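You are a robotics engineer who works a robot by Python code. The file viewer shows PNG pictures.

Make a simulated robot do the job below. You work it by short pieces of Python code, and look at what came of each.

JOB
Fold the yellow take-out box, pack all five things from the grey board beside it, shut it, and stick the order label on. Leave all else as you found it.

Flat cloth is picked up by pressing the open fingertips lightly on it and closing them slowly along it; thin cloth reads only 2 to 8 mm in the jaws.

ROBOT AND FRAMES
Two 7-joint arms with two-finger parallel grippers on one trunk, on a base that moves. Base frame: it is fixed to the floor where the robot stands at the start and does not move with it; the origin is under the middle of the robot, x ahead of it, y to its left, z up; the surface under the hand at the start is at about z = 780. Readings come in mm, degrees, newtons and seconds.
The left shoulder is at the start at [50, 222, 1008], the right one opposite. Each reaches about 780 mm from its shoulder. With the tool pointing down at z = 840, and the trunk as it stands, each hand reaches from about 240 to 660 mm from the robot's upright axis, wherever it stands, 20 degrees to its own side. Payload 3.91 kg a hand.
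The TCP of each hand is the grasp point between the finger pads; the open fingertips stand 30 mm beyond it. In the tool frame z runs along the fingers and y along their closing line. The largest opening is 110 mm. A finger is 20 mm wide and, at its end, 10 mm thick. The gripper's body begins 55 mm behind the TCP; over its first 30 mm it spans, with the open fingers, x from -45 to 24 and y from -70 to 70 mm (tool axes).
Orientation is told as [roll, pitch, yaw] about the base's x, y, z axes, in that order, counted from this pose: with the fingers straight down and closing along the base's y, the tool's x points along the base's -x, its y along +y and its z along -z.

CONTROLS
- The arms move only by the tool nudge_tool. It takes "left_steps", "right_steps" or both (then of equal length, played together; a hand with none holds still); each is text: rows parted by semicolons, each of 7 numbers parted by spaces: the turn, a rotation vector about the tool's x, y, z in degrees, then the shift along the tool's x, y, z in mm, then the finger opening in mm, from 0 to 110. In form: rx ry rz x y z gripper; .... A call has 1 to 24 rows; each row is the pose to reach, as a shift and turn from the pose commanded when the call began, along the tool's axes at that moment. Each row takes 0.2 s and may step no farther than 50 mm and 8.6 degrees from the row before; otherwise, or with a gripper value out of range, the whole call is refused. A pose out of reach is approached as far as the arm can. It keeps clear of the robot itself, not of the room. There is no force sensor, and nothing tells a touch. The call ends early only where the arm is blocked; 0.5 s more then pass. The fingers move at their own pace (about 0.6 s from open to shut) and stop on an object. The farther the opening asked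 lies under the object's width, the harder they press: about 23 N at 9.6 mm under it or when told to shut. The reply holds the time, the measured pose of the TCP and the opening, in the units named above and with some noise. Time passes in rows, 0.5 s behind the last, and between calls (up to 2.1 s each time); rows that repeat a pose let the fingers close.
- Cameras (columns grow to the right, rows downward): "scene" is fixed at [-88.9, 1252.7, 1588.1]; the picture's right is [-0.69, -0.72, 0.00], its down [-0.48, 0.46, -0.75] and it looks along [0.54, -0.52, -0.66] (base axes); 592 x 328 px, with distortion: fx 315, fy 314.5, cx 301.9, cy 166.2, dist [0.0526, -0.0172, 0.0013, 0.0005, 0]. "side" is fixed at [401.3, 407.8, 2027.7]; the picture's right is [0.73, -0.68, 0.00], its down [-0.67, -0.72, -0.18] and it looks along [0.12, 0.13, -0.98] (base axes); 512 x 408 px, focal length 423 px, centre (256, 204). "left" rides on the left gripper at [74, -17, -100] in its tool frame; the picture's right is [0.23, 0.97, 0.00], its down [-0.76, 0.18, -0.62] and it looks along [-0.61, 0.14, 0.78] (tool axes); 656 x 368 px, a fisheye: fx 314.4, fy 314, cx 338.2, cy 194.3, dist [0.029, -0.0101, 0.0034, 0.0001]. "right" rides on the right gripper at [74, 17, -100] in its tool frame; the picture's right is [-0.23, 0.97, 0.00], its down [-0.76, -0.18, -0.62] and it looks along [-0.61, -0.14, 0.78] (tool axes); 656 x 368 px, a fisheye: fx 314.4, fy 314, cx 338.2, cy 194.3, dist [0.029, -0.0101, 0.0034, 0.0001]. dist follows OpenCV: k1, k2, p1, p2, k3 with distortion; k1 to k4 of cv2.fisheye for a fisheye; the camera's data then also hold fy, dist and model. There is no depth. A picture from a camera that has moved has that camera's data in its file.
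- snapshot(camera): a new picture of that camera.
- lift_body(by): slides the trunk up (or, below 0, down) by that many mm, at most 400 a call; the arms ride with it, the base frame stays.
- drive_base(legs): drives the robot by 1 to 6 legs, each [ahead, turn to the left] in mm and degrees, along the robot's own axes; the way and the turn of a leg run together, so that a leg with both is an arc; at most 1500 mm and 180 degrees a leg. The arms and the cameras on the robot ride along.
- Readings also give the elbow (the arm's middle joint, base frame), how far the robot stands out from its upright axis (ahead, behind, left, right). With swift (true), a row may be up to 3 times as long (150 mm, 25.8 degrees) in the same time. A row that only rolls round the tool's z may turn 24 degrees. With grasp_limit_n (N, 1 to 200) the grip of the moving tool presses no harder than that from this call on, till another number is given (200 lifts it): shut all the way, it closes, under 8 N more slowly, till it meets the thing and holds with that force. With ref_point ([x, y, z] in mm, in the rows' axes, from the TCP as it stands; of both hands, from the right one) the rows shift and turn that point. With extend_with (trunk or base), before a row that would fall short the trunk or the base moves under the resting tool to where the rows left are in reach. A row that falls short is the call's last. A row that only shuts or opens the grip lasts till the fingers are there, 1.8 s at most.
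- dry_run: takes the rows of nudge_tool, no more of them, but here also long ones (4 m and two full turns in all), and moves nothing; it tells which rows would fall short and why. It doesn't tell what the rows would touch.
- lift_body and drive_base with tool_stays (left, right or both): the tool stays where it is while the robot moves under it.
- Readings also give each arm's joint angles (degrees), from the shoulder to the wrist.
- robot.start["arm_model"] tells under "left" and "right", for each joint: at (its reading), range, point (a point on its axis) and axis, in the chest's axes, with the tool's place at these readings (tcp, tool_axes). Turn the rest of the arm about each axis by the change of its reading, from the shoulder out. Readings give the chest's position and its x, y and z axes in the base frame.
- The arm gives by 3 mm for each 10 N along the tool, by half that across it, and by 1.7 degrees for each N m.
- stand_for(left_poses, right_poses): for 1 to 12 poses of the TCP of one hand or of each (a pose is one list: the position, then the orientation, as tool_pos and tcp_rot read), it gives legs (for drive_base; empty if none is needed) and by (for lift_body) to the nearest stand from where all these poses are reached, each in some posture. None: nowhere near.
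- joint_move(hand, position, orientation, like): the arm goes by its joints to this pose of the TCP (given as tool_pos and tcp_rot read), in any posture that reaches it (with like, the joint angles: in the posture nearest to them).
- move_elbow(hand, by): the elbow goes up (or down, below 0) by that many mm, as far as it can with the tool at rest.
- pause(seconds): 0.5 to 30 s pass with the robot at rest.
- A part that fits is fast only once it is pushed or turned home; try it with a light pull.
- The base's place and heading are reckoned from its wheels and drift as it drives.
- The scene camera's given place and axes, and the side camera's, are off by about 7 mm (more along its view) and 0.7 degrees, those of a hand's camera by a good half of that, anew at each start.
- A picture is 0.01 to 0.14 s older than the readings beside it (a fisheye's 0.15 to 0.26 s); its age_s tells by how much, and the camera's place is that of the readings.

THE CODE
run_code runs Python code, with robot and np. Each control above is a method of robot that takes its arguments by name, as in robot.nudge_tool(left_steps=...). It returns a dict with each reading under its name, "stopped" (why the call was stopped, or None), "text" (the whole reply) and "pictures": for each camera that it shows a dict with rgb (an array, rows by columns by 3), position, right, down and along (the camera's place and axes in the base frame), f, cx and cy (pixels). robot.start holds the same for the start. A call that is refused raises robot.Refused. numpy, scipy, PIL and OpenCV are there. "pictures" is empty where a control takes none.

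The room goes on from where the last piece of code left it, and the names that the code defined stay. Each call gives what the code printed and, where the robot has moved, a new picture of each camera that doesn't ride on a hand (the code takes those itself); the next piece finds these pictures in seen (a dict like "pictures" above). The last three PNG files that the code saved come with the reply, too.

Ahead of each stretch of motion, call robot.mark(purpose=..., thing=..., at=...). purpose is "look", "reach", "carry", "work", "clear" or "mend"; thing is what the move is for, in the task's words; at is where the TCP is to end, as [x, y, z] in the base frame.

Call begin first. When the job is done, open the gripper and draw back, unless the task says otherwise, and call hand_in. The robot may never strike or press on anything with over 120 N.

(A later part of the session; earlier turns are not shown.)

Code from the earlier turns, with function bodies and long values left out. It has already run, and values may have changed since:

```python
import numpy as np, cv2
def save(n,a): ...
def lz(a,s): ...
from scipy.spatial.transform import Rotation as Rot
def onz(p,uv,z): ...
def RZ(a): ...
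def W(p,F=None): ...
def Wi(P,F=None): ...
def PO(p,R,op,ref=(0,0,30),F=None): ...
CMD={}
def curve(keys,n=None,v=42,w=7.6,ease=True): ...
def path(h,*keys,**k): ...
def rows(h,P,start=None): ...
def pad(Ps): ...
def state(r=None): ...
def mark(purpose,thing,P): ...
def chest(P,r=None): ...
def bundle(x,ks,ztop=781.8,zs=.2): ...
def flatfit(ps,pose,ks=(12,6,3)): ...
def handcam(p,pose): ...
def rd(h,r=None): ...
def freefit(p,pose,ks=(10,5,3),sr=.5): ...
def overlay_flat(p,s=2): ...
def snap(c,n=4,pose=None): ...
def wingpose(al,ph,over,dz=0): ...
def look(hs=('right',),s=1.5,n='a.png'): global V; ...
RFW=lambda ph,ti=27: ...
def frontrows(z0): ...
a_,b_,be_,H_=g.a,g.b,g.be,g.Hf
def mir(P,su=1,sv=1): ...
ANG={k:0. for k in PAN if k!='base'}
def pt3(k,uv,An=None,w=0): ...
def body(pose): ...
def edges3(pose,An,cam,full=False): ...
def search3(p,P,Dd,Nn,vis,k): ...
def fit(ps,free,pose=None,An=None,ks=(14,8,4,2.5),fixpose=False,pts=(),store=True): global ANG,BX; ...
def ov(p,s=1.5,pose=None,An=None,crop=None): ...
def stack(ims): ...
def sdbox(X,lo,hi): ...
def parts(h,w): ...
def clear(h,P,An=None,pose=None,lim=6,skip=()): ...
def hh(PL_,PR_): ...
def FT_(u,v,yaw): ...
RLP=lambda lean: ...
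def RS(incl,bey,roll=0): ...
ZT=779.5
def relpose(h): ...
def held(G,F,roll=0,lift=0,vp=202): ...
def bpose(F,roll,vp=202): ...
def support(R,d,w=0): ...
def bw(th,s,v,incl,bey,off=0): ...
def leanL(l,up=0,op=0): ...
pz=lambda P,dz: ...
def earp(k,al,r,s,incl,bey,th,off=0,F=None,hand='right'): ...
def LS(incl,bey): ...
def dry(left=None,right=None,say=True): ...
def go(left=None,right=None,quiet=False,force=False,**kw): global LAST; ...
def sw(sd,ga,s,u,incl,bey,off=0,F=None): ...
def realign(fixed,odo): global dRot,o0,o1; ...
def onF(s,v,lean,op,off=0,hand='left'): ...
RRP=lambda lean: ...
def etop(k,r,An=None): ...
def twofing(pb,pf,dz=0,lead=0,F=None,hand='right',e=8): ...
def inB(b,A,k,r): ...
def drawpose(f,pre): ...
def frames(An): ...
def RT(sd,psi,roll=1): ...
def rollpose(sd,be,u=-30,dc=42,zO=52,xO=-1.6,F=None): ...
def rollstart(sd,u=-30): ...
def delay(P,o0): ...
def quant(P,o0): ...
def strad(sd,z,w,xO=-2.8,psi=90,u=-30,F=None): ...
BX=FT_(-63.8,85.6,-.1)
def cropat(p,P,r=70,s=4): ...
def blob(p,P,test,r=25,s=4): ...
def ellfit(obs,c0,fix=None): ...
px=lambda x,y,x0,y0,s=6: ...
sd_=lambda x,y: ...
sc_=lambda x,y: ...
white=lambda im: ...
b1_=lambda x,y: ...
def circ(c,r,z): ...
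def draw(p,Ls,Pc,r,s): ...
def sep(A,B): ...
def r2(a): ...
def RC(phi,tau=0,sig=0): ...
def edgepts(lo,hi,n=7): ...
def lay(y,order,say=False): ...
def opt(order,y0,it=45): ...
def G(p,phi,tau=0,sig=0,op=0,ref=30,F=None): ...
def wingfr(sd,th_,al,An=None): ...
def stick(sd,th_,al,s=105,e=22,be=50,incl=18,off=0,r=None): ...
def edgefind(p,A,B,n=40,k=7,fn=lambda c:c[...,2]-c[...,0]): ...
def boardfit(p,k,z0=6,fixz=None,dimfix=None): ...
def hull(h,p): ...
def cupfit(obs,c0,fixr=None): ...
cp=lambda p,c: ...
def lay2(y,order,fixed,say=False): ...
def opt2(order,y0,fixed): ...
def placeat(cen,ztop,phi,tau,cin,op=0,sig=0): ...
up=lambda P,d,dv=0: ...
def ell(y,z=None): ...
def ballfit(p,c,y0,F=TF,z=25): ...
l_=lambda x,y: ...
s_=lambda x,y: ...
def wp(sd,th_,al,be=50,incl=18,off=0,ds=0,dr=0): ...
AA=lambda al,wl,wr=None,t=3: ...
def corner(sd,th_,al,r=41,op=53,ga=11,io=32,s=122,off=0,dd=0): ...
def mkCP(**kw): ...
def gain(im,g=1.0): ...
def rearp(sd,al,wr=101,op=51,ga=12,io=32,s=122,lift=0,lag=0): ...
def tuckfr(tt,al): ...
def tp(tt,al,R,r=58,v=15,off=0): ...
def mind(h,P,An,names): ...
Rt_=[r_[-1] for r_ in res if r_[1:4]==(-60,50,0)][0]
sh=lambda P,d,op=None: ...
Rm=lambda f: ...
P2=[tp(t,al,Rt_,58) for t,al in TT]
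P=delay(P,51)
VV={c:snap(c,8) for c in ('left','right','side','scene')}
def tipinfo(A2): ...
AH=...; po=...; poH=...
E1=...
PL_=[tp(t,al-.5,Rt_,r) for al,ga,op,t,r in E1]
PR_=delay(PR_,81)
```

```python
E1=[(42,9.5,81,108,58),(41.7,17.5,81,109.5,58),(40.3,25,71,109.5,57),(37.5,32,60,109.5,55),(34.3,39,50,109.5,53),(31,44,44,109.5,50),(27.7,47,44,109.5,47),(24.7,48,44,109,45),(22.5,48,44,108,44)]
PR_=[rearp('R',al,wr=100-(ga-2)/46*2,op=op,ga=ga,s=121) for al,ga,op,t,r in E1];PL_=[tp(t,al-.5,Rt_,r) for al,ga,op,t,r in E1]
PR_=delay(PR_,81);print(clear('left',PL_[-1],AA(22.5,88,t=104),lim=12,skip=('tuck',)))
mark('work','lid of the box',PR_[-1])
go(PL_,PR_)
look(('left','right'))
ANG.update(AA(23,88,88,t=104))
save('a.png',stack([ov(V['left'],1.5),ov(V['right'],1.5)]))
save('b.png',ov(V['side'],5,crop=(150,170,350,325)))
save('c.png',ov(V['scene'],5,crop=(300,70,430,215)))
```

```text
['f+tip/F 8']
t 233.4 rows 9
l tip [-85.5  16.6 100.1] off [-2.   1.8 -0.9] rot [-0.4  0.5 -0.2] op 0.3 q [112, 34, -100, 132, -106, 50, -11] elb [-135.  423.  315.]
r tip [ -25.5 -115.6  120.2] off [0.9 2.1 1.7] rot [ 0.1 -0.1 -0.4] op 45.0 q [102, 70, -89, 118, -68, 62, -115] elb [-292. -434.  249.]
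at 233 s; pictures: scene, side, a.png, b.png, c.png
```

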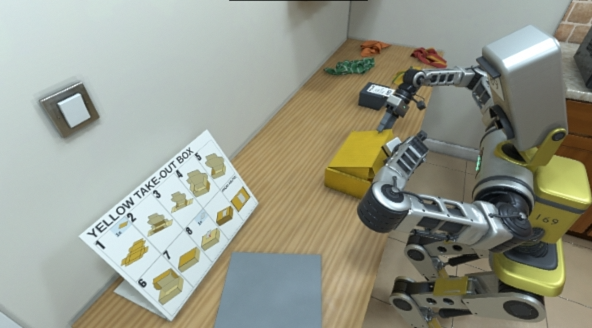

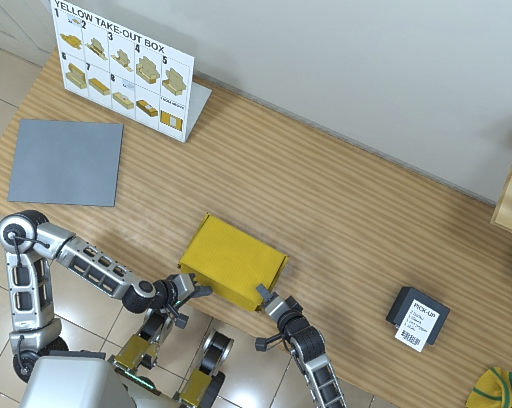

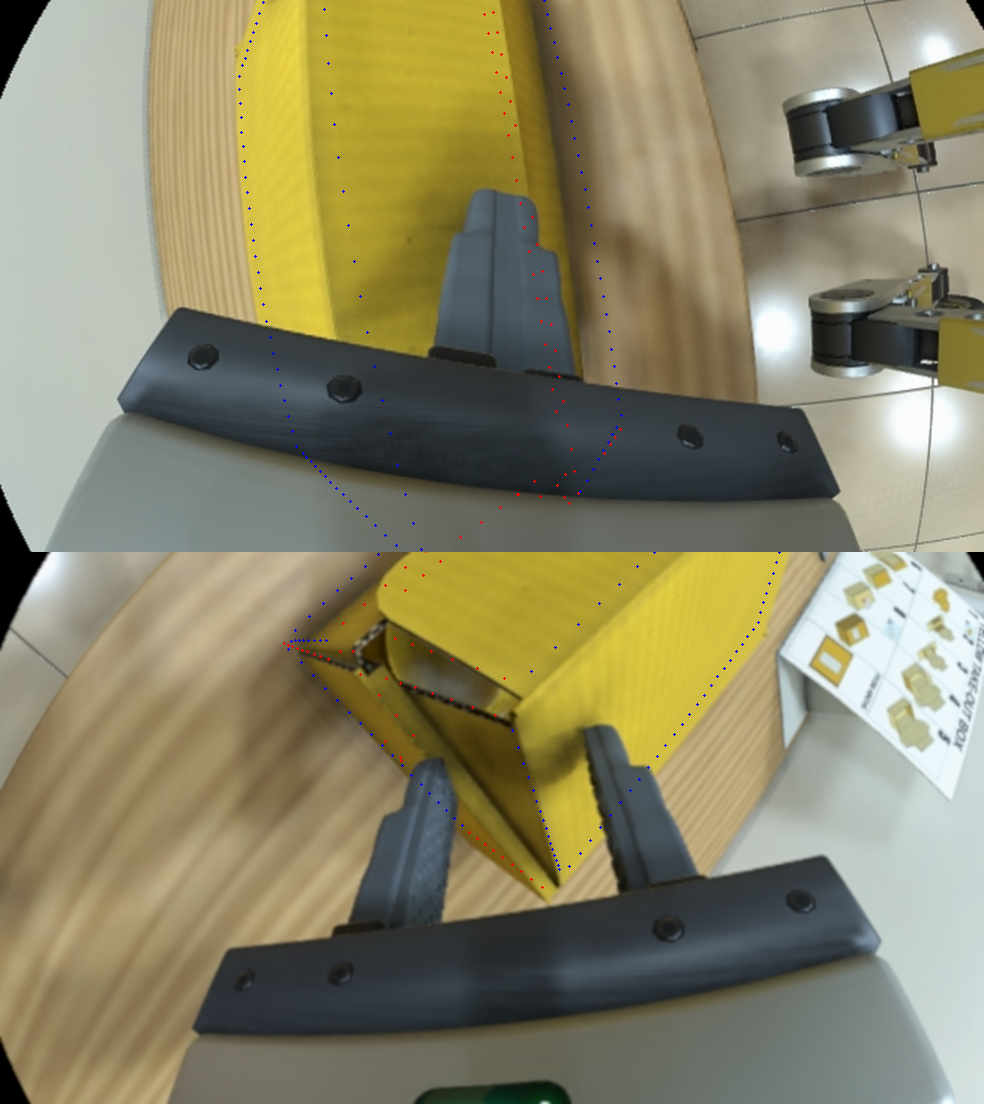

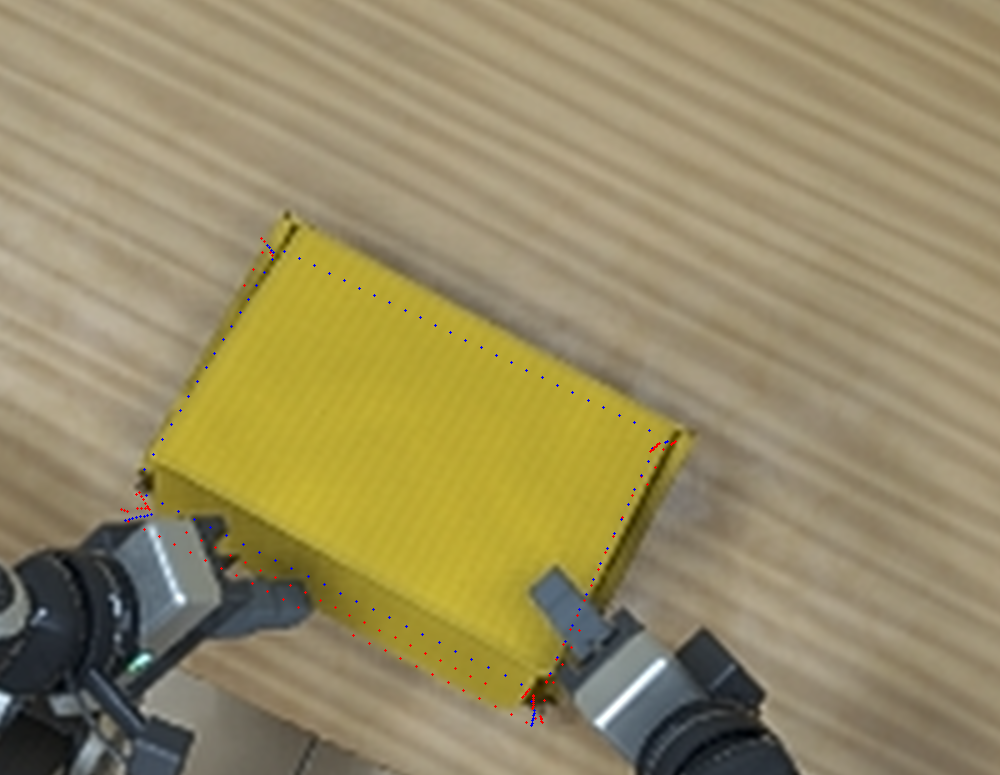

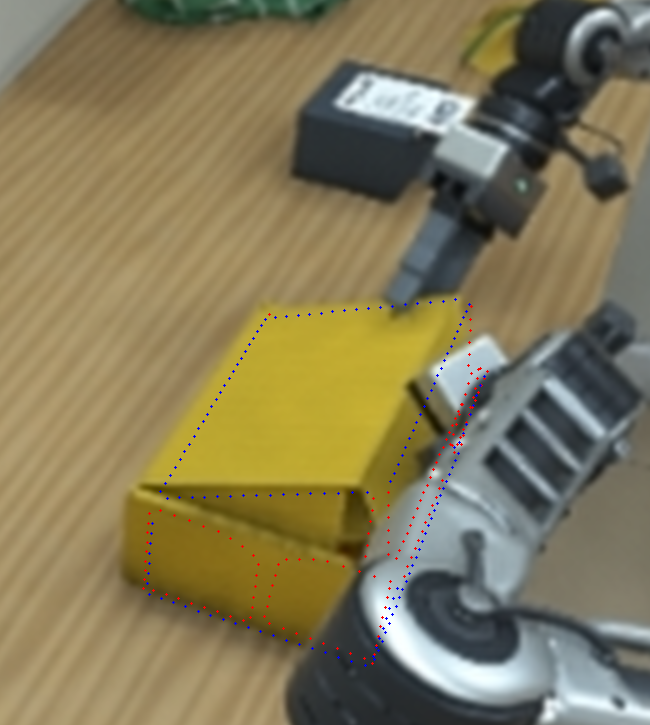

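```python
VV={c:snap(c,8) for c in ('left','right','side','scene')}
s_=lambda x,y:(VV['side'],px(x,y,150,170,5))
A_,B_=[Wi(onz(*s_(*q),ZT+85)[0]) for q in ((286,213),(694,434))];A0,B0=[Wi(onz(*s_(*q),ZT+85)[0]) for q in ((259,238),(676,442))];print(A_,B_,A0,B0)
yaw=np.degrees(np.arctan2(-(A_-B_)[0],(A_-B_)[1])-np.arctan2(-(A0-B0)[0],(A0-B0)[1]));c_=(A_+B_-A0-B0)[:2]/2+[82,0]-r2(yaw)@[82,0];print(yaw,c_)
p0=np.r_[W((*c_,0))[:2],BX[2]+yaw]
for ps in (['side','scene'],['left','right'],['left','right','side','scene']):
    po,A2=fit([VV[c] for c in ps],['lid','tuck'],pose=p0,An={**ANG,**AA(21,88,88,t=88)},store=False,ks=(10,6,4,2.5));print('  ',Wi([*po[:2],ZT]).round(1),round(po[2]-BX[2],2),tipinfo(A2))
save('a.png',stack([ov(VV['left'],1.5,po,A2),ov(VV['right'],1.5,po,A2)]))
save('b.png',stack([ov(VV['side'],5,po,A2,crop=(150,190,350,325)),ov(VV['scene'],5,po,A2,crop=(300,110,430,215))]))
```

```text
[101.3803846  121.24185764  85.        ] [  90.90415    -134.56199283   85.        ] [ 82.30667178 128.22375375  85.        ] [  82.66228793 -127.60599055   85.        ]
-2.424834526372723 [13.73121143 -3.49963466]
['si', 'sc'] [71, 99] T [-50.6  89.8] -3.0 [] {'lid': (69.7, 33), 'tuck': (88.7, 64)} med 0.5
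   [13.6 -1.9  0. ] -2.3 ('tip radius 180.1 wall 167.8', array([-97.9,   0. ,  67.5]), array([-86.4,   0. ,  84.3]))
['le', 'ri'] [35, 83] T [-53.   89.2] -3.22 [] {'lid': (67.5, 36), 'tuck': (90.0, 25)} med 0.83
   [11.2 -2.6  0. ] -2.52 ('tip radius 178.6 wall 167.8', array([-96.9,   0. ,  73.8]), array([-86.4,   0. ,  84.3]))
['le', 'ri', 'si', 'sc'] [26, 85, 73, 99] T [-51.4  90.2] -3.06 [] {'lid': (68.6, 68), 'tuck': (89.9, 79)} med 0.72
   [12.8 -1.5  0. ] -2.36 ('tip radius 178.6 wall 167.8', array([-96.7,   0. ,  70.5]), array([-86.4,   0. ,  84.3]))
at 233 s; pictures: a.png, b.png
```

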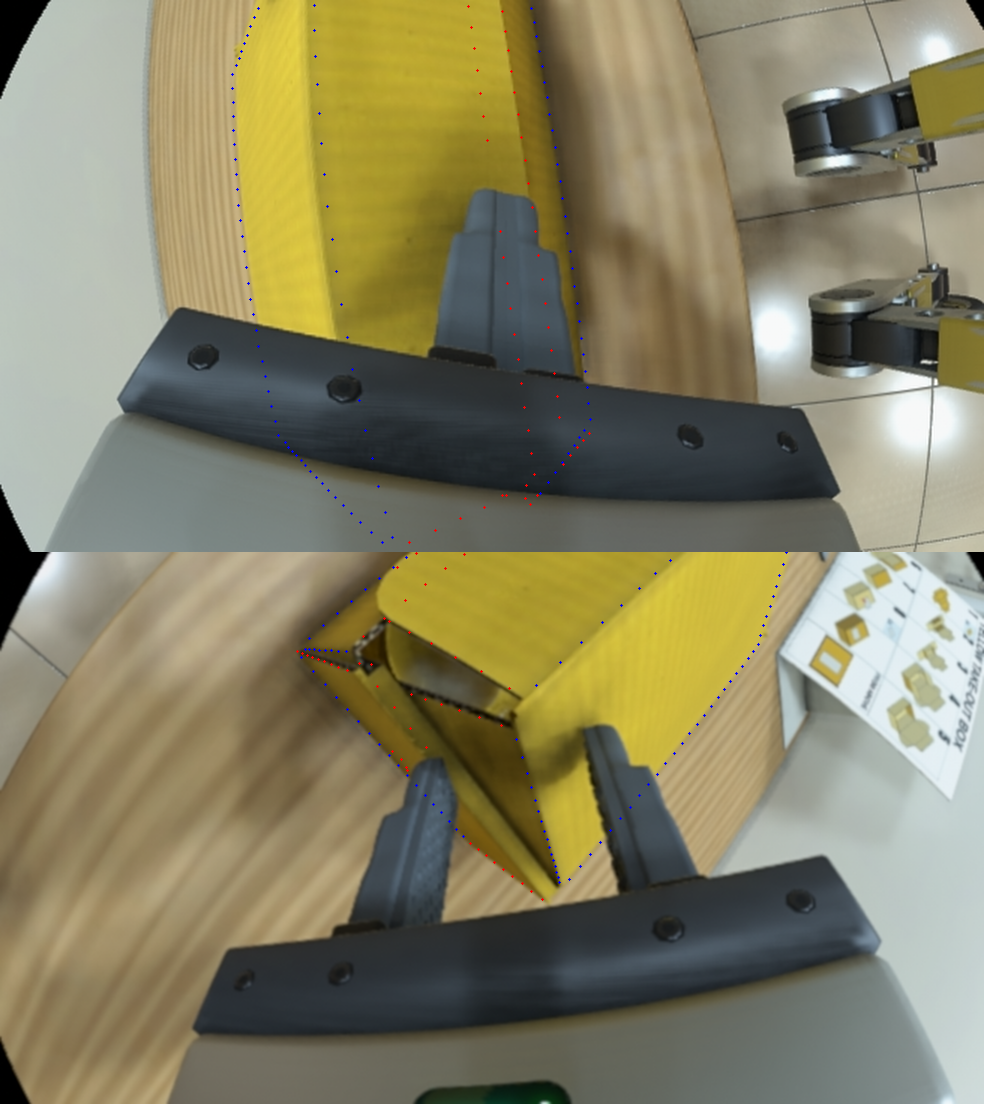

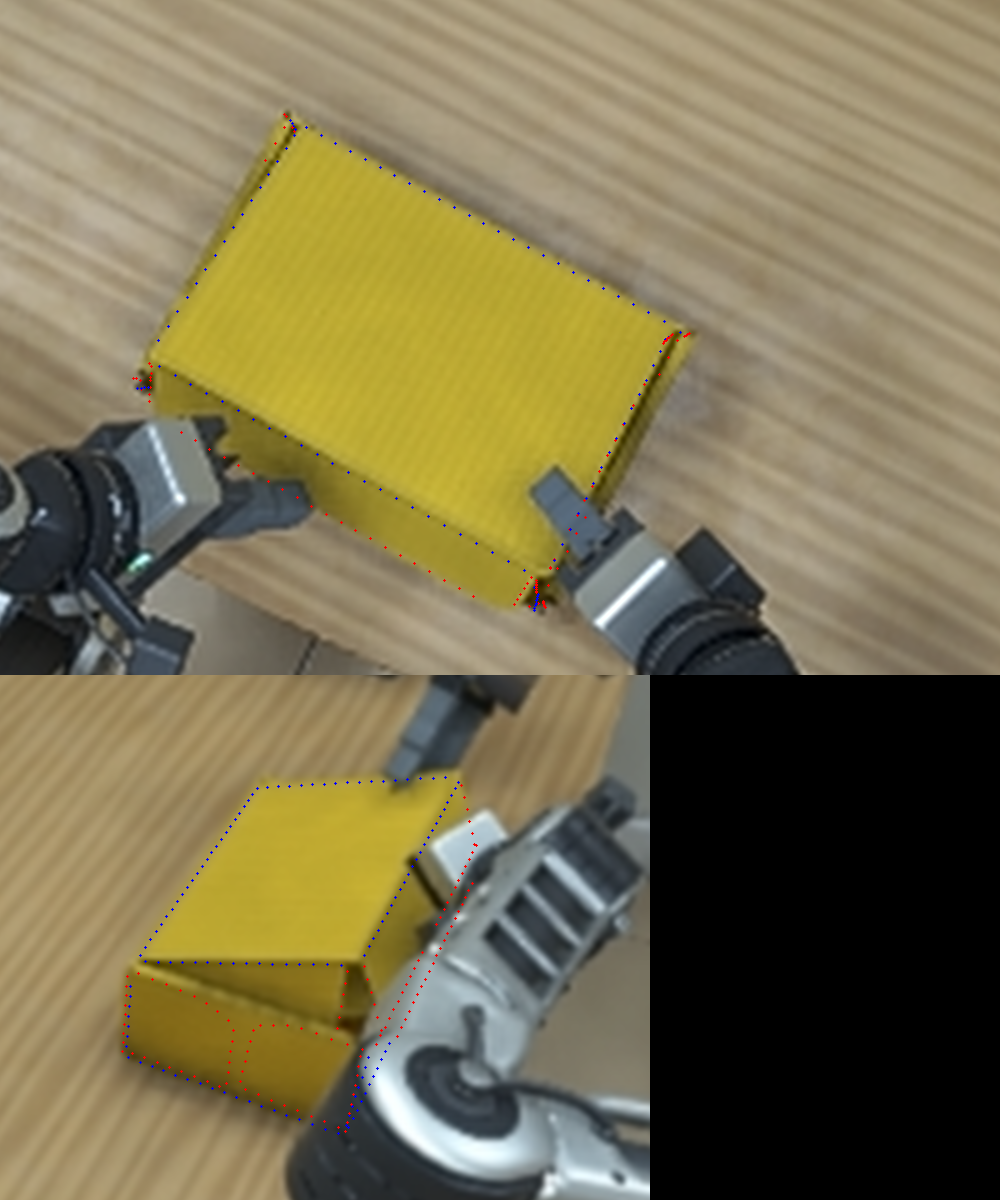

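```python
BX[:]=np.r_[W((12.2,-1.8,0))[:2],BX[2]-2.4];ANG.update(AA(22,88,88,t=90))
Rt_=RZ(-BX[2])@CMD['left'][1]
pl=rd('left');o,er,n=tuckfr(90,22);cs=[Wi(pl[0]+pl[1]@[x,y,30]) for x in(-9.5,9.5) for y in (-9.5,9.5)];print([(round((c-o)@er,1),round((c-o)@n,1),round(c[1],1)) for c in cs])
tipc=Wi(CMD['left'][0]+CMD['left'][1]@[0,0,30]);print(tipc,round((tipc-o)@er,1))
rr=(tipc-o)@er;vv=tipc[1]
for t in (88,90,92,94): q=tp(t,22,Rt_,rr,vv);print(t,((q[0]-CMD['left'][0])@RZ(BX[2])).round(1))
Bk=PO((93.5,10,66),RS(75,0),0);c0=CMD['right'];Rr=RZ(-BX[2])@c0[1]
mixR=lambda A,B,f:A@Rot.from_rotvec(f*Rot.from_matrix(A.T@B).as_rotvec()).as_matrix()
k1=sh(c0,(6,-8,24));k2=PO((25,-112,168),mixR(Rr,RS(75,0),.4),10);k3=PO((96,-30,128),mixR(Rr,RS(75,0),.95),0);k4=PO((106,5,76),RS(75,0),0)
PR_=quant(path('right',k1,k2,k3,k4,Bk),44);PR_=[(p[0],p[1],0 if p[2]<7 else p[2]) for p in PR_];PR_=delay(PR_,44)
for p in PR_: print(Wi(p[0]+p[1]@[0,0,30]).round(),round(p[2]),clear('right',p,AA(24,88,t=90),lim=14),hh(CMD['left'],p))
print(clear('right',Bk,AA(34,88,t=100),lim=25));dry(None,PR_)
```

```text
[(np.float64(45.6), np.float64(2.7), np.float64(18.5)), (np.float64(60.9), np.float64(11.9), np.float64(24.7)), (np.float64(44.2), np.float64(14.7), np.float64(3.9)), (np.float64(59.6), np.float64(24.0), np.float64(10.1))]
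[-96.03546291  12.78967092 100.88914811] 50.9
88 [-1.7  0.   1.2]
90 [-0.5  0.   0.2]
92 [ 0.8  0.  -0.7]
94 [ 2.1  0.  -1.7]
[ -29. -125.  140.] 44 [] (118, 'cam/cam')
[ -20. -127.  151.] 44 [] (122, 'cam/cam')
[  -9. -126.  159.] 44 [] (121, 'cam/cam')
[   2. -123.  164.] 35 [] (123, 'cam/cam')
[  13. -118.  167.] 25 [] (126, 'cam/cam')
[  23. -113.  168.] 16 [] (128, 'cam/cam')
[  33. -107.  167.] 11 [] (136, 'cam/cam')
[ 45. -99. 164.] 11 [] (141, 'body/cam')
[ 57. -88. 160.] 0 [] (145, 'body/cam')
[ 69. -76. 154.] 0 [] (154, 'body/cam')
[ 80. -63. 147.] 0 [] (149, 'body/body')
[ 89. -48. 139.] 0 [] (146, 'body/body')
[ 96. -32. 129.] 0 [] (142, 'body/body')
[102. -10. 106.] 0 [] (134, 'body/body')
[106.   5.  75.] 0 ['f-tip/B 14'] (130, 'body/body')
[94. 10. 66.] 0 ['f+tip/B 11', 'f+/lid 13', 'f-tip/B 1', 'f-/lid 5'] (118, 'body/body')
['f+tip/B 11', 'f+/lid 13', 'f-tip/B 1', 'f-/lid 4', 'body/lid 18']
dry 16 every row is in reach
at 233 s; pictures: scene, side
```

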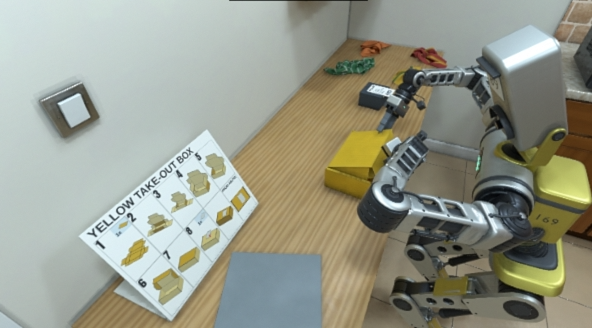

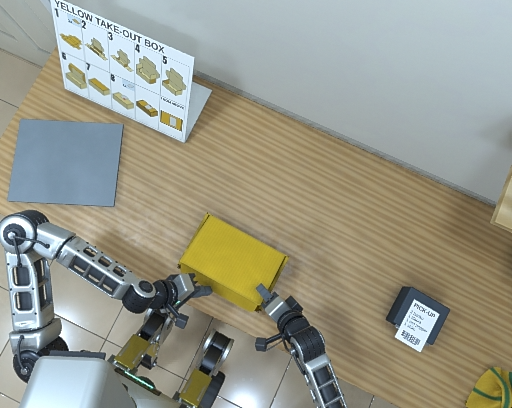

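```python
LL=[(23.5,91),(26,91),(29,91.5),(32,93),(33.3,97),(33.3,103),(33.3,108),(33.3,111)]
n0=len(PR_)-3;PL_=[CMD['left']]*n0+[tp(t,al,Rt_,rr,vv) for al,t in LL]
print([Wi(p[0]+p[1]@[0,0,30]).round().tolist() for p in PL_[n0:]])
mark('mend','tuck flap of the lid',PL_[-1])
go(PL_,PR_)
VV={c:snap(c,6) for c in ('left','right','side','scene')}
ANG.update(AA(33,88,88,t=106))
for ps in (['side','scene'],['left']):
    po,A2=fit([VV[c] for c in ps],['lid','tuck'],store=False,ks=(10,6,4,2.5),fixpose=len(ps)==1);print('  ',Wi([*po[:2],ZT]).round(1),round(po[2]-BX[2],2),tipinfo(A2))
save('a.png',stack([ov(VV['left'],1.5),ov(VV['right'],1.5)]))
save('b.png',stack([ov(VV['side'],5,crop=(150,190,350,325)),ov(VV['scene'],5,crop=(300,100,430,215))]))
```

```text
[[-95.0, 13.0, 105.0], [-94.0, 13.0, 113.0], [-91.0, 13.0, 121.0], [-88.0, 13.0, 129.0], [-85.0, 13.0, 131.0], [-81.0, 13.0, 128.0], [-78.0, 13.0, 126.0], [-75.0, 13.0, 125.0]]
t 237.9 rows 21
l tip [-77.9  13.4 125. ] off [-2.4  1.   0.2] rot [-0.7  0.1 -0.1] op 0.3 q [113, 34, -98, 127, -98, 50, -19] elb [-164.  422.  323.]
r tip [96.8  8.5 68.7] off [ 2.9 -1.3  2.7] rot [-0.3 -0.6 -0.7] op 0.1 q [103, 17, -102, 64, -65, 77, -45] elb [-119. -241.  284.]
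['si', 'sc'] [83, 95] T [-45.  90.] -2.97 [] {'lid': (58.6, 18), 'tuck': (100.8, 59)} med 0.64
   [7.  0.5 0. ] 0.12 ('tip radius 165.0 wall 167.8', array([-83.2,   0. ,  95. ]), array([-86.4,   0. ,  84.3]))
['le'] [42] T [-50.5  89.4] -3.1 [] {'lid': (56.7, 16), 'tuck': (103.0, 19)} med 0.26
   [ 1.5 -0.5  0. ] -0.0 ('tip radius 162.2 wall 167.8', array([-80. ,   0. ,  99.3]), array([-86.4,   0. ,  84.3]))
at 238 s; pictures: scene, side, a.png, b.png
```

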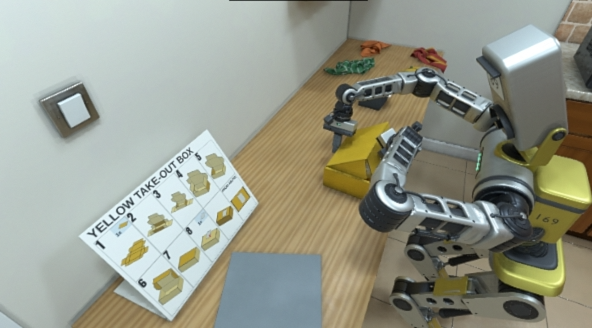

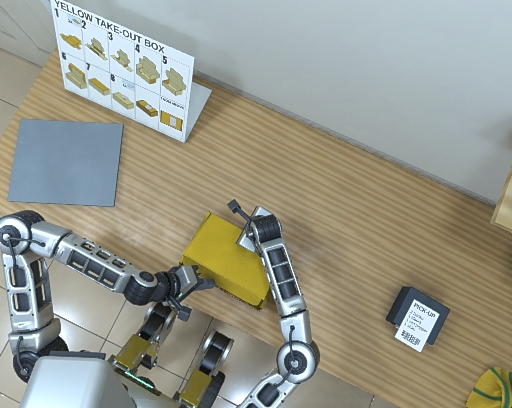

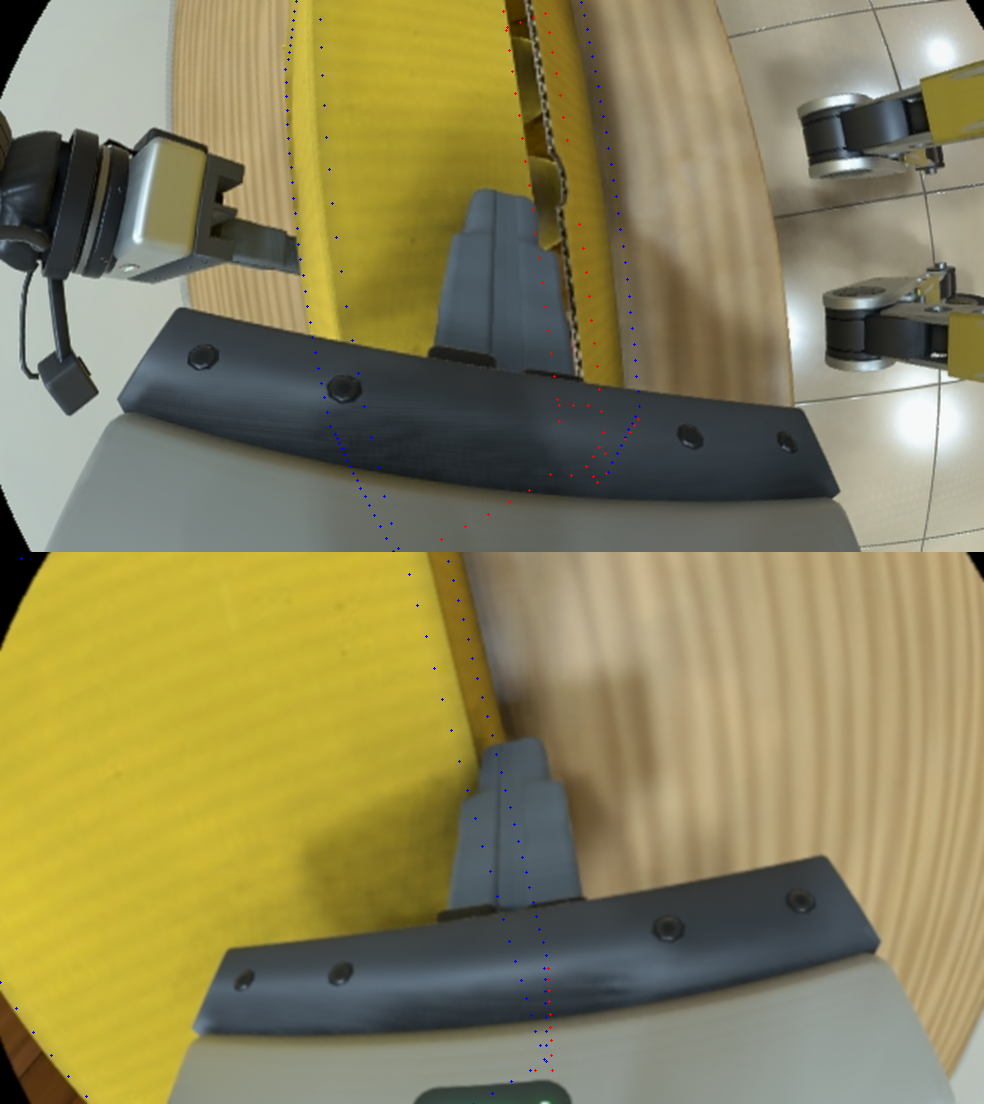

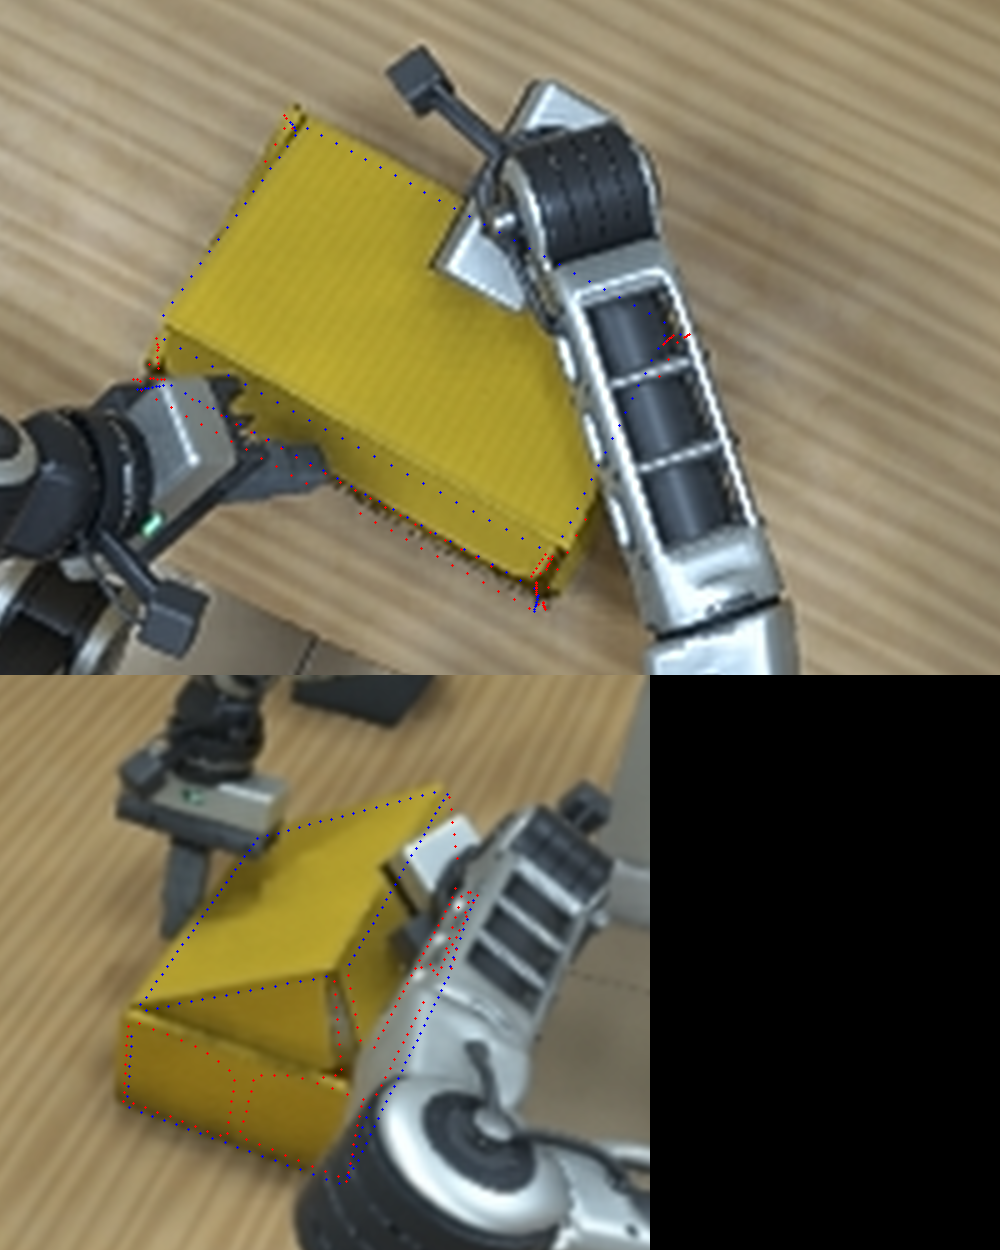

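```python
p0=np.r_[W((6,0,0))[:2],BX[2]]
for ps in (['left'],['left','right'],['left','right','side','scene']):
    po,A2=fit([VV[c] for c in ps],['lid','tuck']+(['F'] if len(ps)>2 else []),pose=p0,An={**ANG,**AA(32,88,88,t=101)},store=False,ks=(6,4,2.5));print('  ',Wi([*po[:2],ZT]).round(1),round(po[2]-BX[2],2),tipinfo(A2))
save('a.png',stack([ov(VV['left'],2.5,po,A2,crop=(150,0,480,280)),ov(VV['right'],2.5,po,A2,crop=(150,0,480,180))]))
save('b.png',stack([ov(VV['side'],5,po,A2,crop=(150,190,350,325)),ov(VV['scene'],5,po,A2,crop=(300,100,430,215))]))
```

```text
['le'] [49] T [-46.3  86.2] -3.61 [] {'lid': (57.7, 3), 'tuck': (100.6, 19)} med 0.14
   [ 5.8 -3.4  0. ] -0.52 ('tip radius 165.3 wall 167.8', array([-83.3,   0. ,  97.6]), array([-86.4,   0. ,  84.3]))
['le', 'ri'] [50, 7] T [-46.3  86. ] -3.66 [] {'lid': (57.7, 10), 'tuck': (100.6, 20)} med 0.13
   [ 5.8 -3.6  0. ] -0.56 ('tip radius 165.3 wall 167.8', array([-83.3,   0. ,  97.6]), array([-86.4,   0. ,  84.3]))
['le', 'ri', 'si', 'sc'] [47, 6, 74, 98] T [-45.8  90.3] -3.27 [] {'lid': (57.8, 24), 'tuck': (101.0, 78), 'F': (85.4, 25)} med 0.66
   [6.2 0.8 0. ] -0.17 ('tip radius 164.8 wall 168.0', array([-82.9,   0. ,  97.1]), array([-86.6,   0. ,  84.2]))
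at 238 s; pictures: a.png, b.png
```

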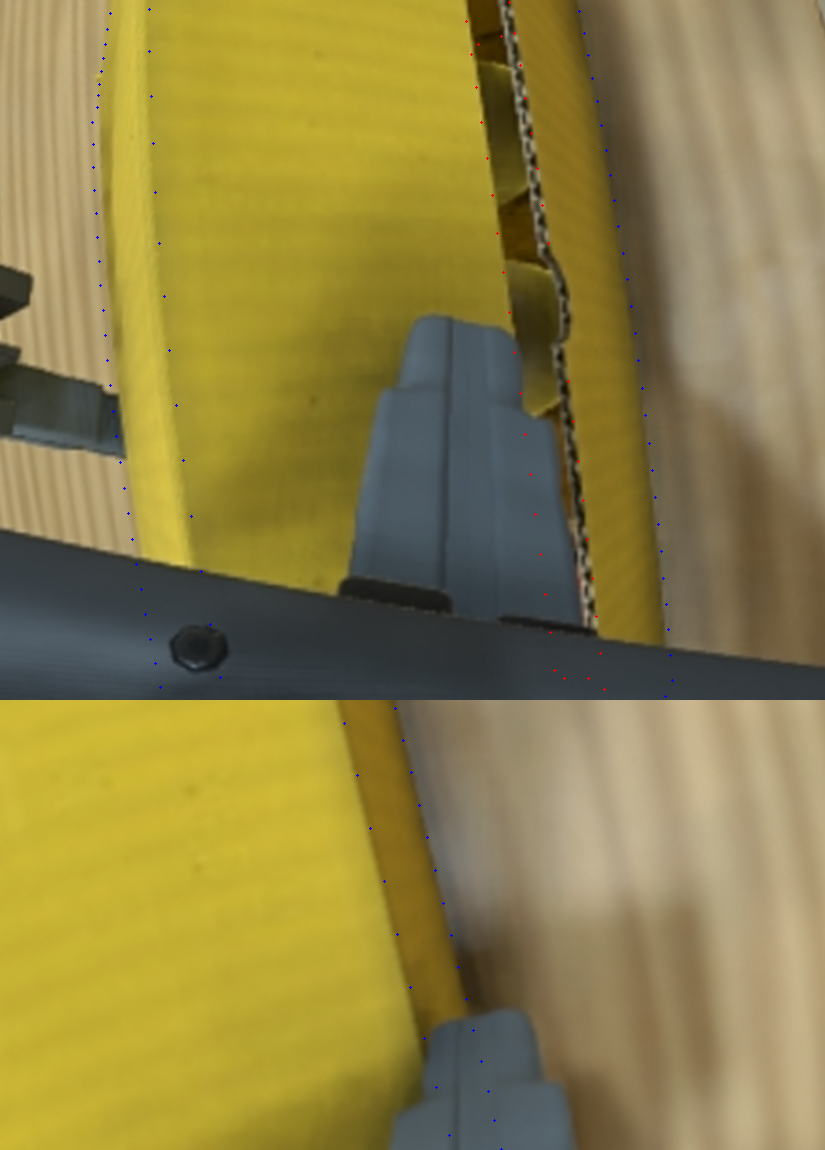

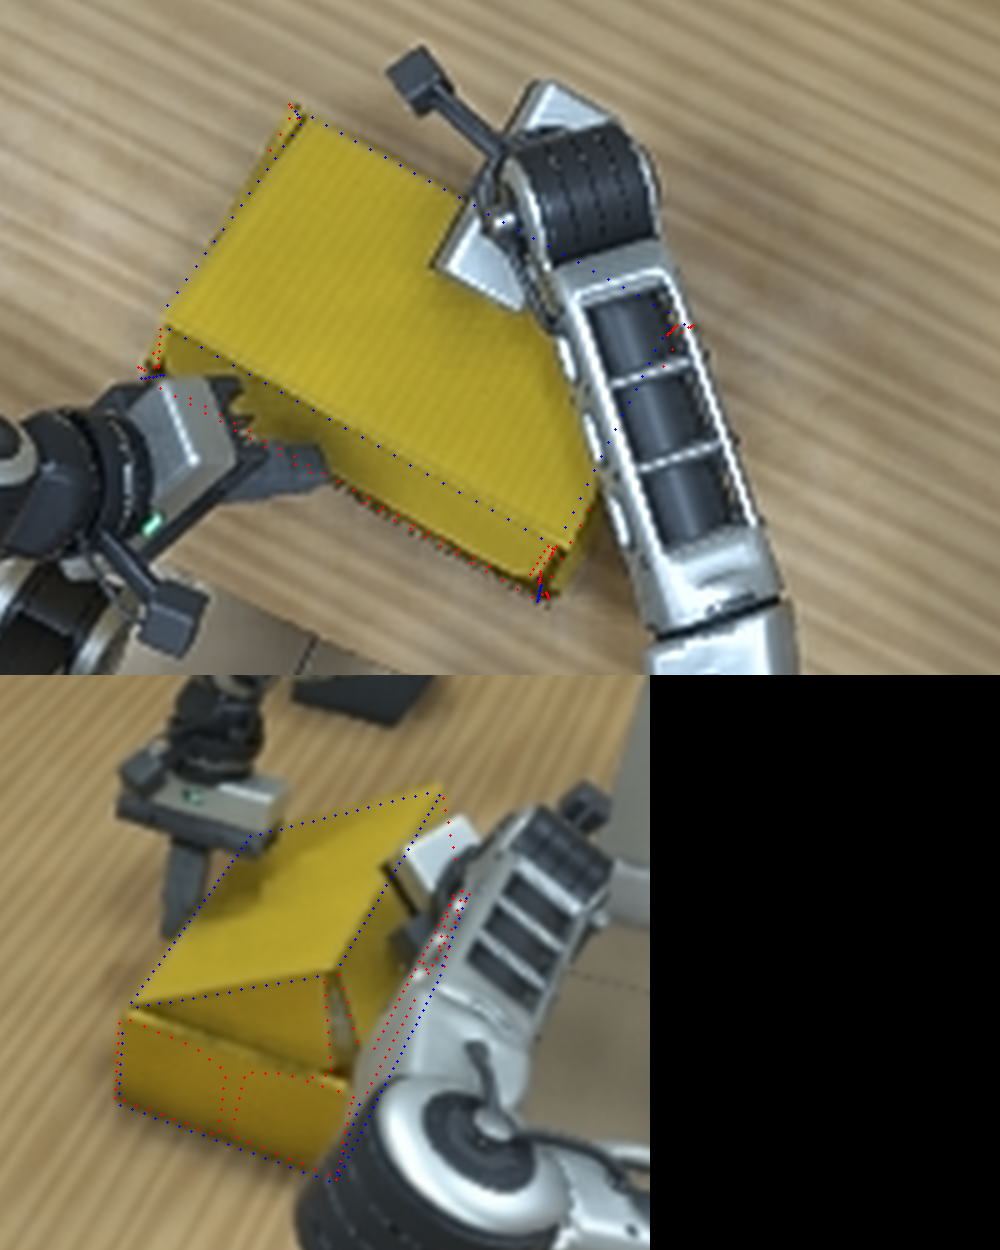

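```python
BX[:]=np.r_[W((5.9,-1,0))[:2],BX[2]-.3];ANG.update(AA(32.3,88,88,t=100.8));Rt_=RZ(-BX[2])@CMD['left'][1]
tipc=Wi(CMD['left'][0]+CMD['left'][1]@[0,0,30]);o,er,n=tuckfr(100.8,32.3);rr=(tipc-o)@er;vv=tipc[1]
d0=CMD['left'][0]-tp(100.8,32.3,Rt_,rr,vv)[0];print(round(rr,1),(d0@RZ(BX[2])).round(1))
LL=[(32.3,104),(32,107.5),(30,108),(27.5,108),(25,107),(23.5,105.5)]
PL_=[(lambda q:(q[0]+d0,q[1],0))(tp(t,al,Rt_,rr,vv)) for al,t in LL];PR_=[sh(CMD['right'],(-1.2,0,0))]
print([Wi(p[0]+p[1]@[0,0,30]).round().tolist() for p in PL_],clear('left',PL_[-1],AA(23.5,88,t=105),lim=12,skip=('tuck',)))
mark('work','tuck flap of the lid',PL_[-1])
go(PL_,PR_)
VV={c:snap(c,6) for c in ('left','right','side','scene')}
ANG.update(AA(24,88,88,t=105))
for ps in (['side','scene'],['left']):
    po,A2=fit([VV[c] for c in ps],['lid','tuck'],store=False,ks=(10,6,4,2.5));print('  ',Wi([*po[:2],ZT]).round(1),round(po[2]-BX[2],2),tipinfo(A2))
save('a.png',stack([lz(VV['left']['rgb'],1.5),lz(VV['right']['rgb'],1.5)]))
save('b.png',stack([ov(VV['side'],5,crop=(150,190,350,325)),ov(VV['scene'],5,crop=(300,100,430,215))]))
```

```text
51.8 [ 2.1  0.  -0.8]
[[-79.0, 13.0, 123.0], [-77.0, 13.0, 121.0], [-78.0, 13.0, 115.0], [-79.0, 13.0, 108.0], [-81.0, 13.0, 101.0], [-83.0, 13.0, 97.0]] ['f+tip/F 5']
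t 239.5 rows 6
l tip [-84.7  14.   99. ] off [-1.5  0.9  1.4] rot [-0.7  0.1 -0.1] op 0.3 q [111, 34, -101, 129, -105, 48, -15] elb [-168.  422.  313.]
r tip [90.5 10.1 68.7] off [ 3.7 -1.2  2.7] rot [-0.3 -0.7 -0.9] op 0.1 q [103, 17, -102, 65, -65, 77, -45] elb [-127. -237.  287.]
['si', 'sc'] [66, 89] T [-44.4  88. ] -2.75 [] {'lid': (68.8, 18), 'tuck': (109.1, 46)} med 0.62
   [ 1.7 -0.5  0. ] 0.65 ('tip radius 154.1 wall 167.8', array([-71.4,   0. ,  64. ]), array([-86.4,   0. ,  84.3]))
['le'] [41] T [-48.1  83.3] -3.96 [] {'lid': (66.9, 12), 'tuck': (103.3, 15)} med 0.4
   [-1.6 -5.4  0. ] -0.56 ('tip radius 161.8 wall 167.8', array([-79.8,   0. ,  70.3]), array([-86.4,   0. ,  84.3]))
at 240 s; pictures: scene, side, a.png, b.png
```

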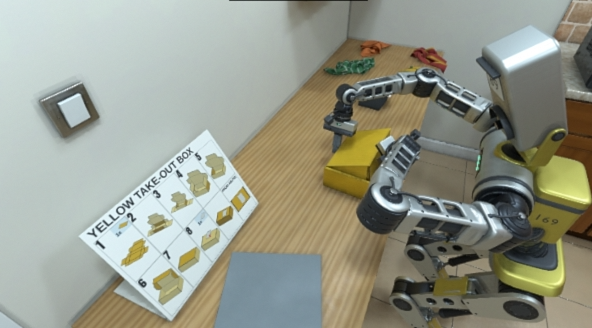

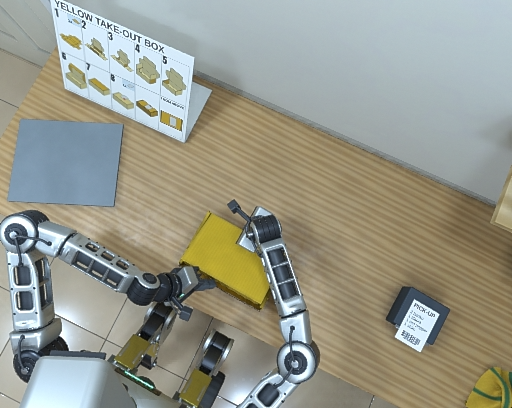

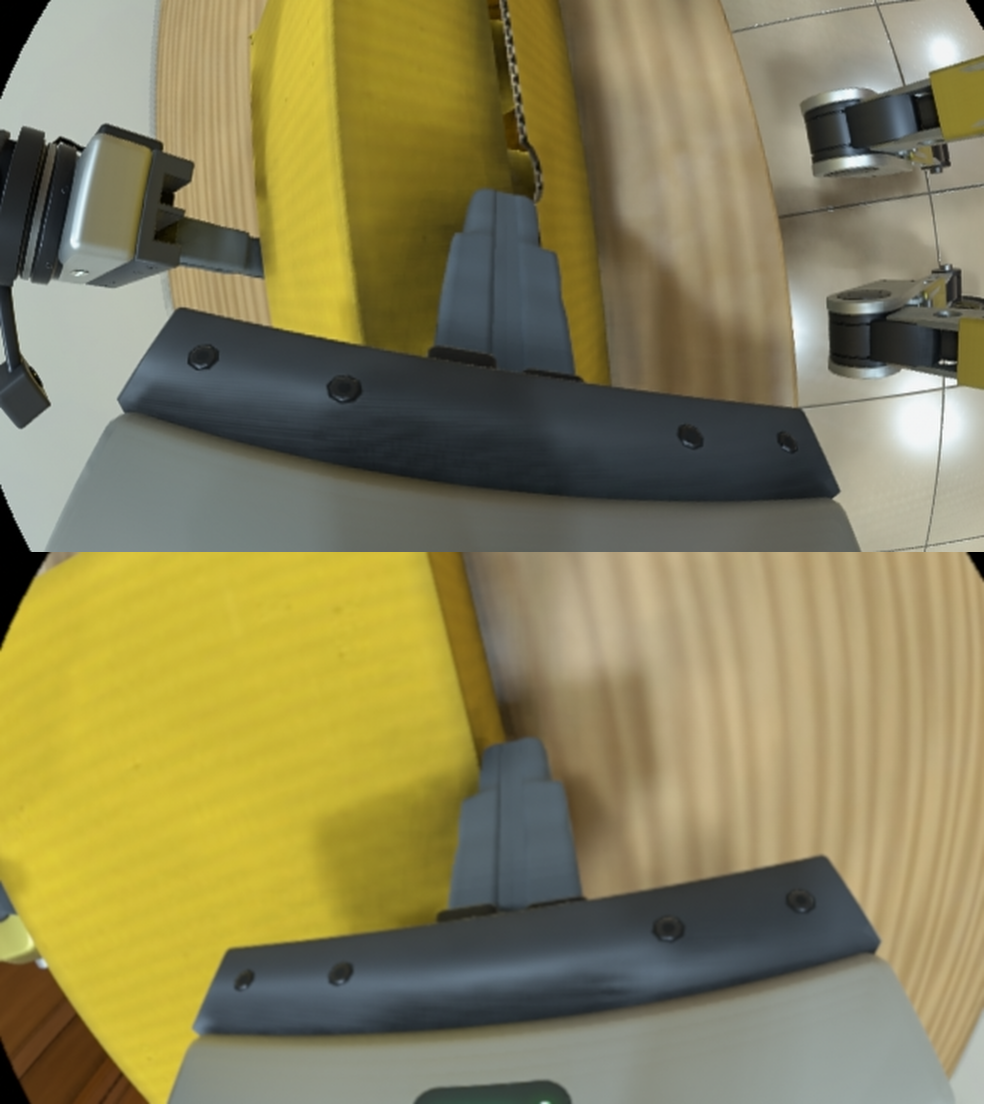

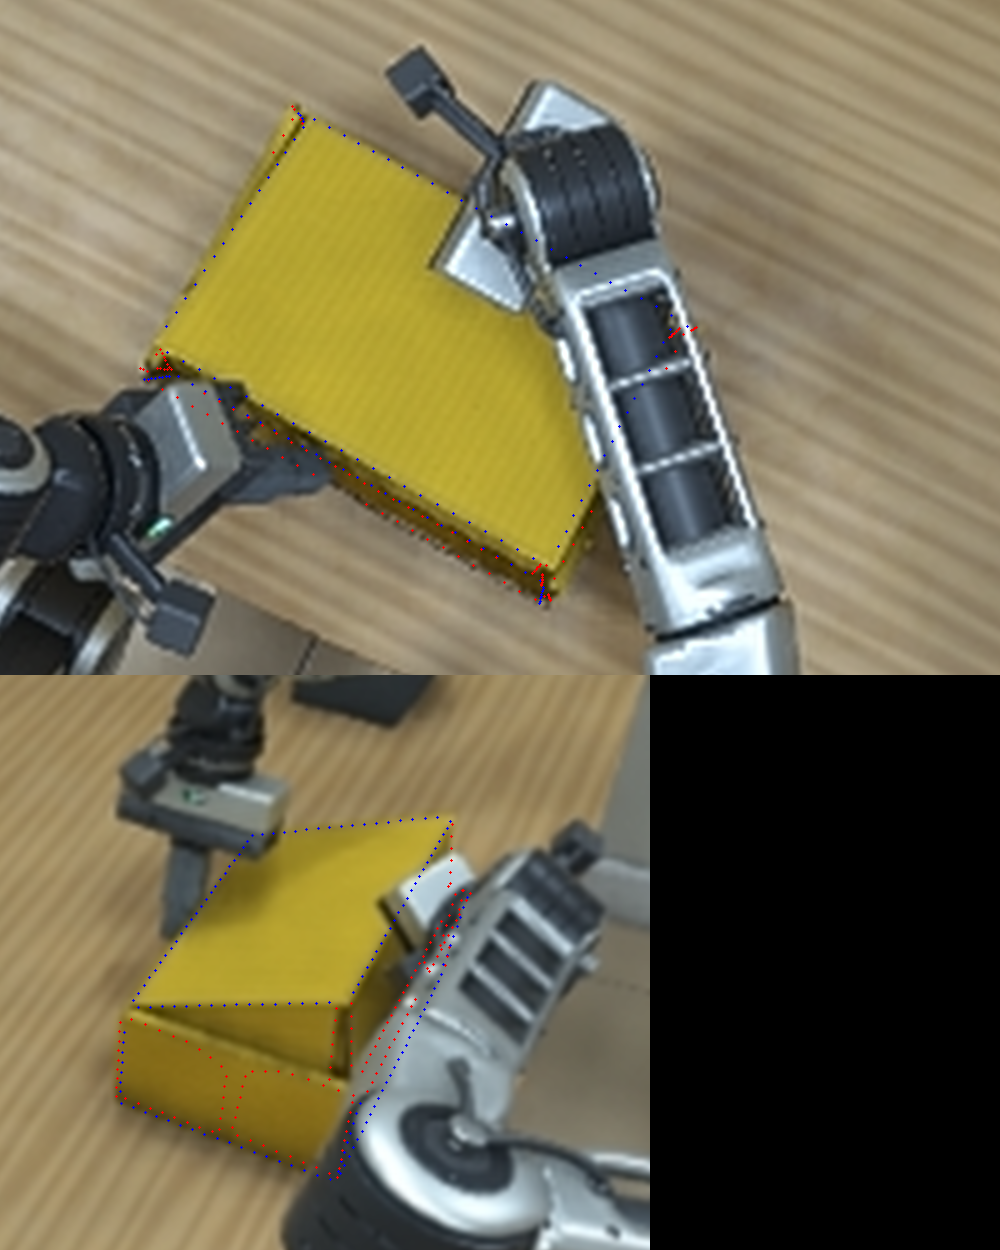

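```python
ANG.update(AA(23,88,88,t=104));Rp=RS(75,0)
def lp(al,s=132,v=-30,off=0,R=None):
    R=Rp if R is None else R;o,es,_,_=wingfr('R',90,al);n=np.array([es[2],0,-es[0]]);cs=[x*R[:,0]+yy*R[:,1] for x in(-9.5,9.5) for yy in (-9.5,9.5)]
    return PO(np.array([o[0],v,o[2]])+s*es+(1.4+off-min(q@n for q in cs))*n,R,0)
c0=CMD['right'];PR_=path('right',sh(c0,(7,0,14)),PO((84,4,122),Rp,0),PO((20,-18,152),Rp,0),lp(23,off=9),v=40)
PRd=[lp(al,off=-1.5) for al in (23,20.5,16,12)]
cl=CMD['left'];nw=len(PR_)+1
PLw=[sh(cl,(-2.5,0,0))]*nw+[sh(cl,(-14,5,8)),sh(cl,(-24,30,28)),sh(cl,(-28,66,48))]
for i,(p,q) in enumerate(zip(PR_+PRd,PLw)): print(Wi(p[0]+p[1]@[0,0,30]).round(),clear('right',p,lim=10) if i<len(PR_) else '',hh(q,p))
dry(PLw,PR_+PRd)
```

```text
[93. 11. 87.] ['f-tip/B 1'] (106, 'body/body')
[ 84.   4. 122.] [] (106, 'body/body')
[ 57.  -7. 143.] [] (95, 'body/body')
[ 19. -18. 152.] [] (74, 'body/body')
[-17. -27. 152.] [] (63, 'body/body')
[-34. -30. 151.] ['f-tip/lid 10'] (62, 'cam/body')
[-38. -30. 141.]  (57, 'f-tip/f-tip')
[-40. -30. 136.]  (58, 'f-tip/f-tip')
[-44. -30. 125.]  (73, 'body/cam')
[-47. -30. 116.]  (80, 'body/cam')
dry 10 every row is in reach
at 240 s; pictures: scene, side
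```

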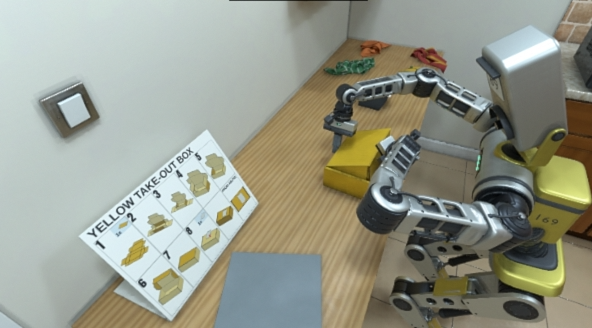

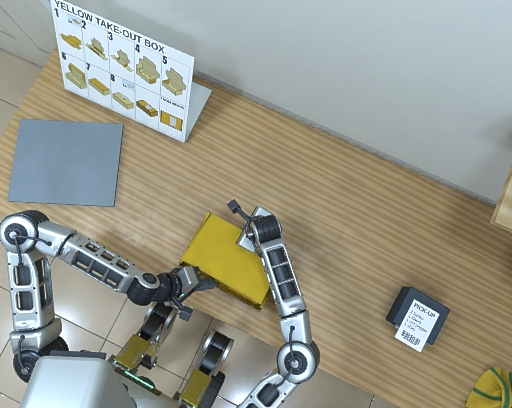

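```python
mark('work','lid of the box',lp(0))
go(PLw,PR_+PRd)
look(('left','right'))
ANG.update(AA(12,88,88,t=94))
save('b.png',stack([ov(V['side'],5,crop=(150,190,350,325)),ov(V['scene'],5,crop=(300,100,430,215))]))
```

```text
t 242.0 rows 10
l tip [-110.5   79.9  145.8] off [0.6 0.7 0.3] rot [-0.5  0.1 -0.1] op 0.3 q [117, 50, -96, 137, -89, 53, -27] elb [-232.  485.  318.]
r tip [-45.1 -29.4 118.2] off [1.7 0.8 2.5] rot [-0.3 -0.1 -0.2] op 0.1 q [114, 38, -100, 105, -64, 77, -25] elb [-181. -340.  321.]
at 242 s; pictures: scene, side, a.png, b.png
```

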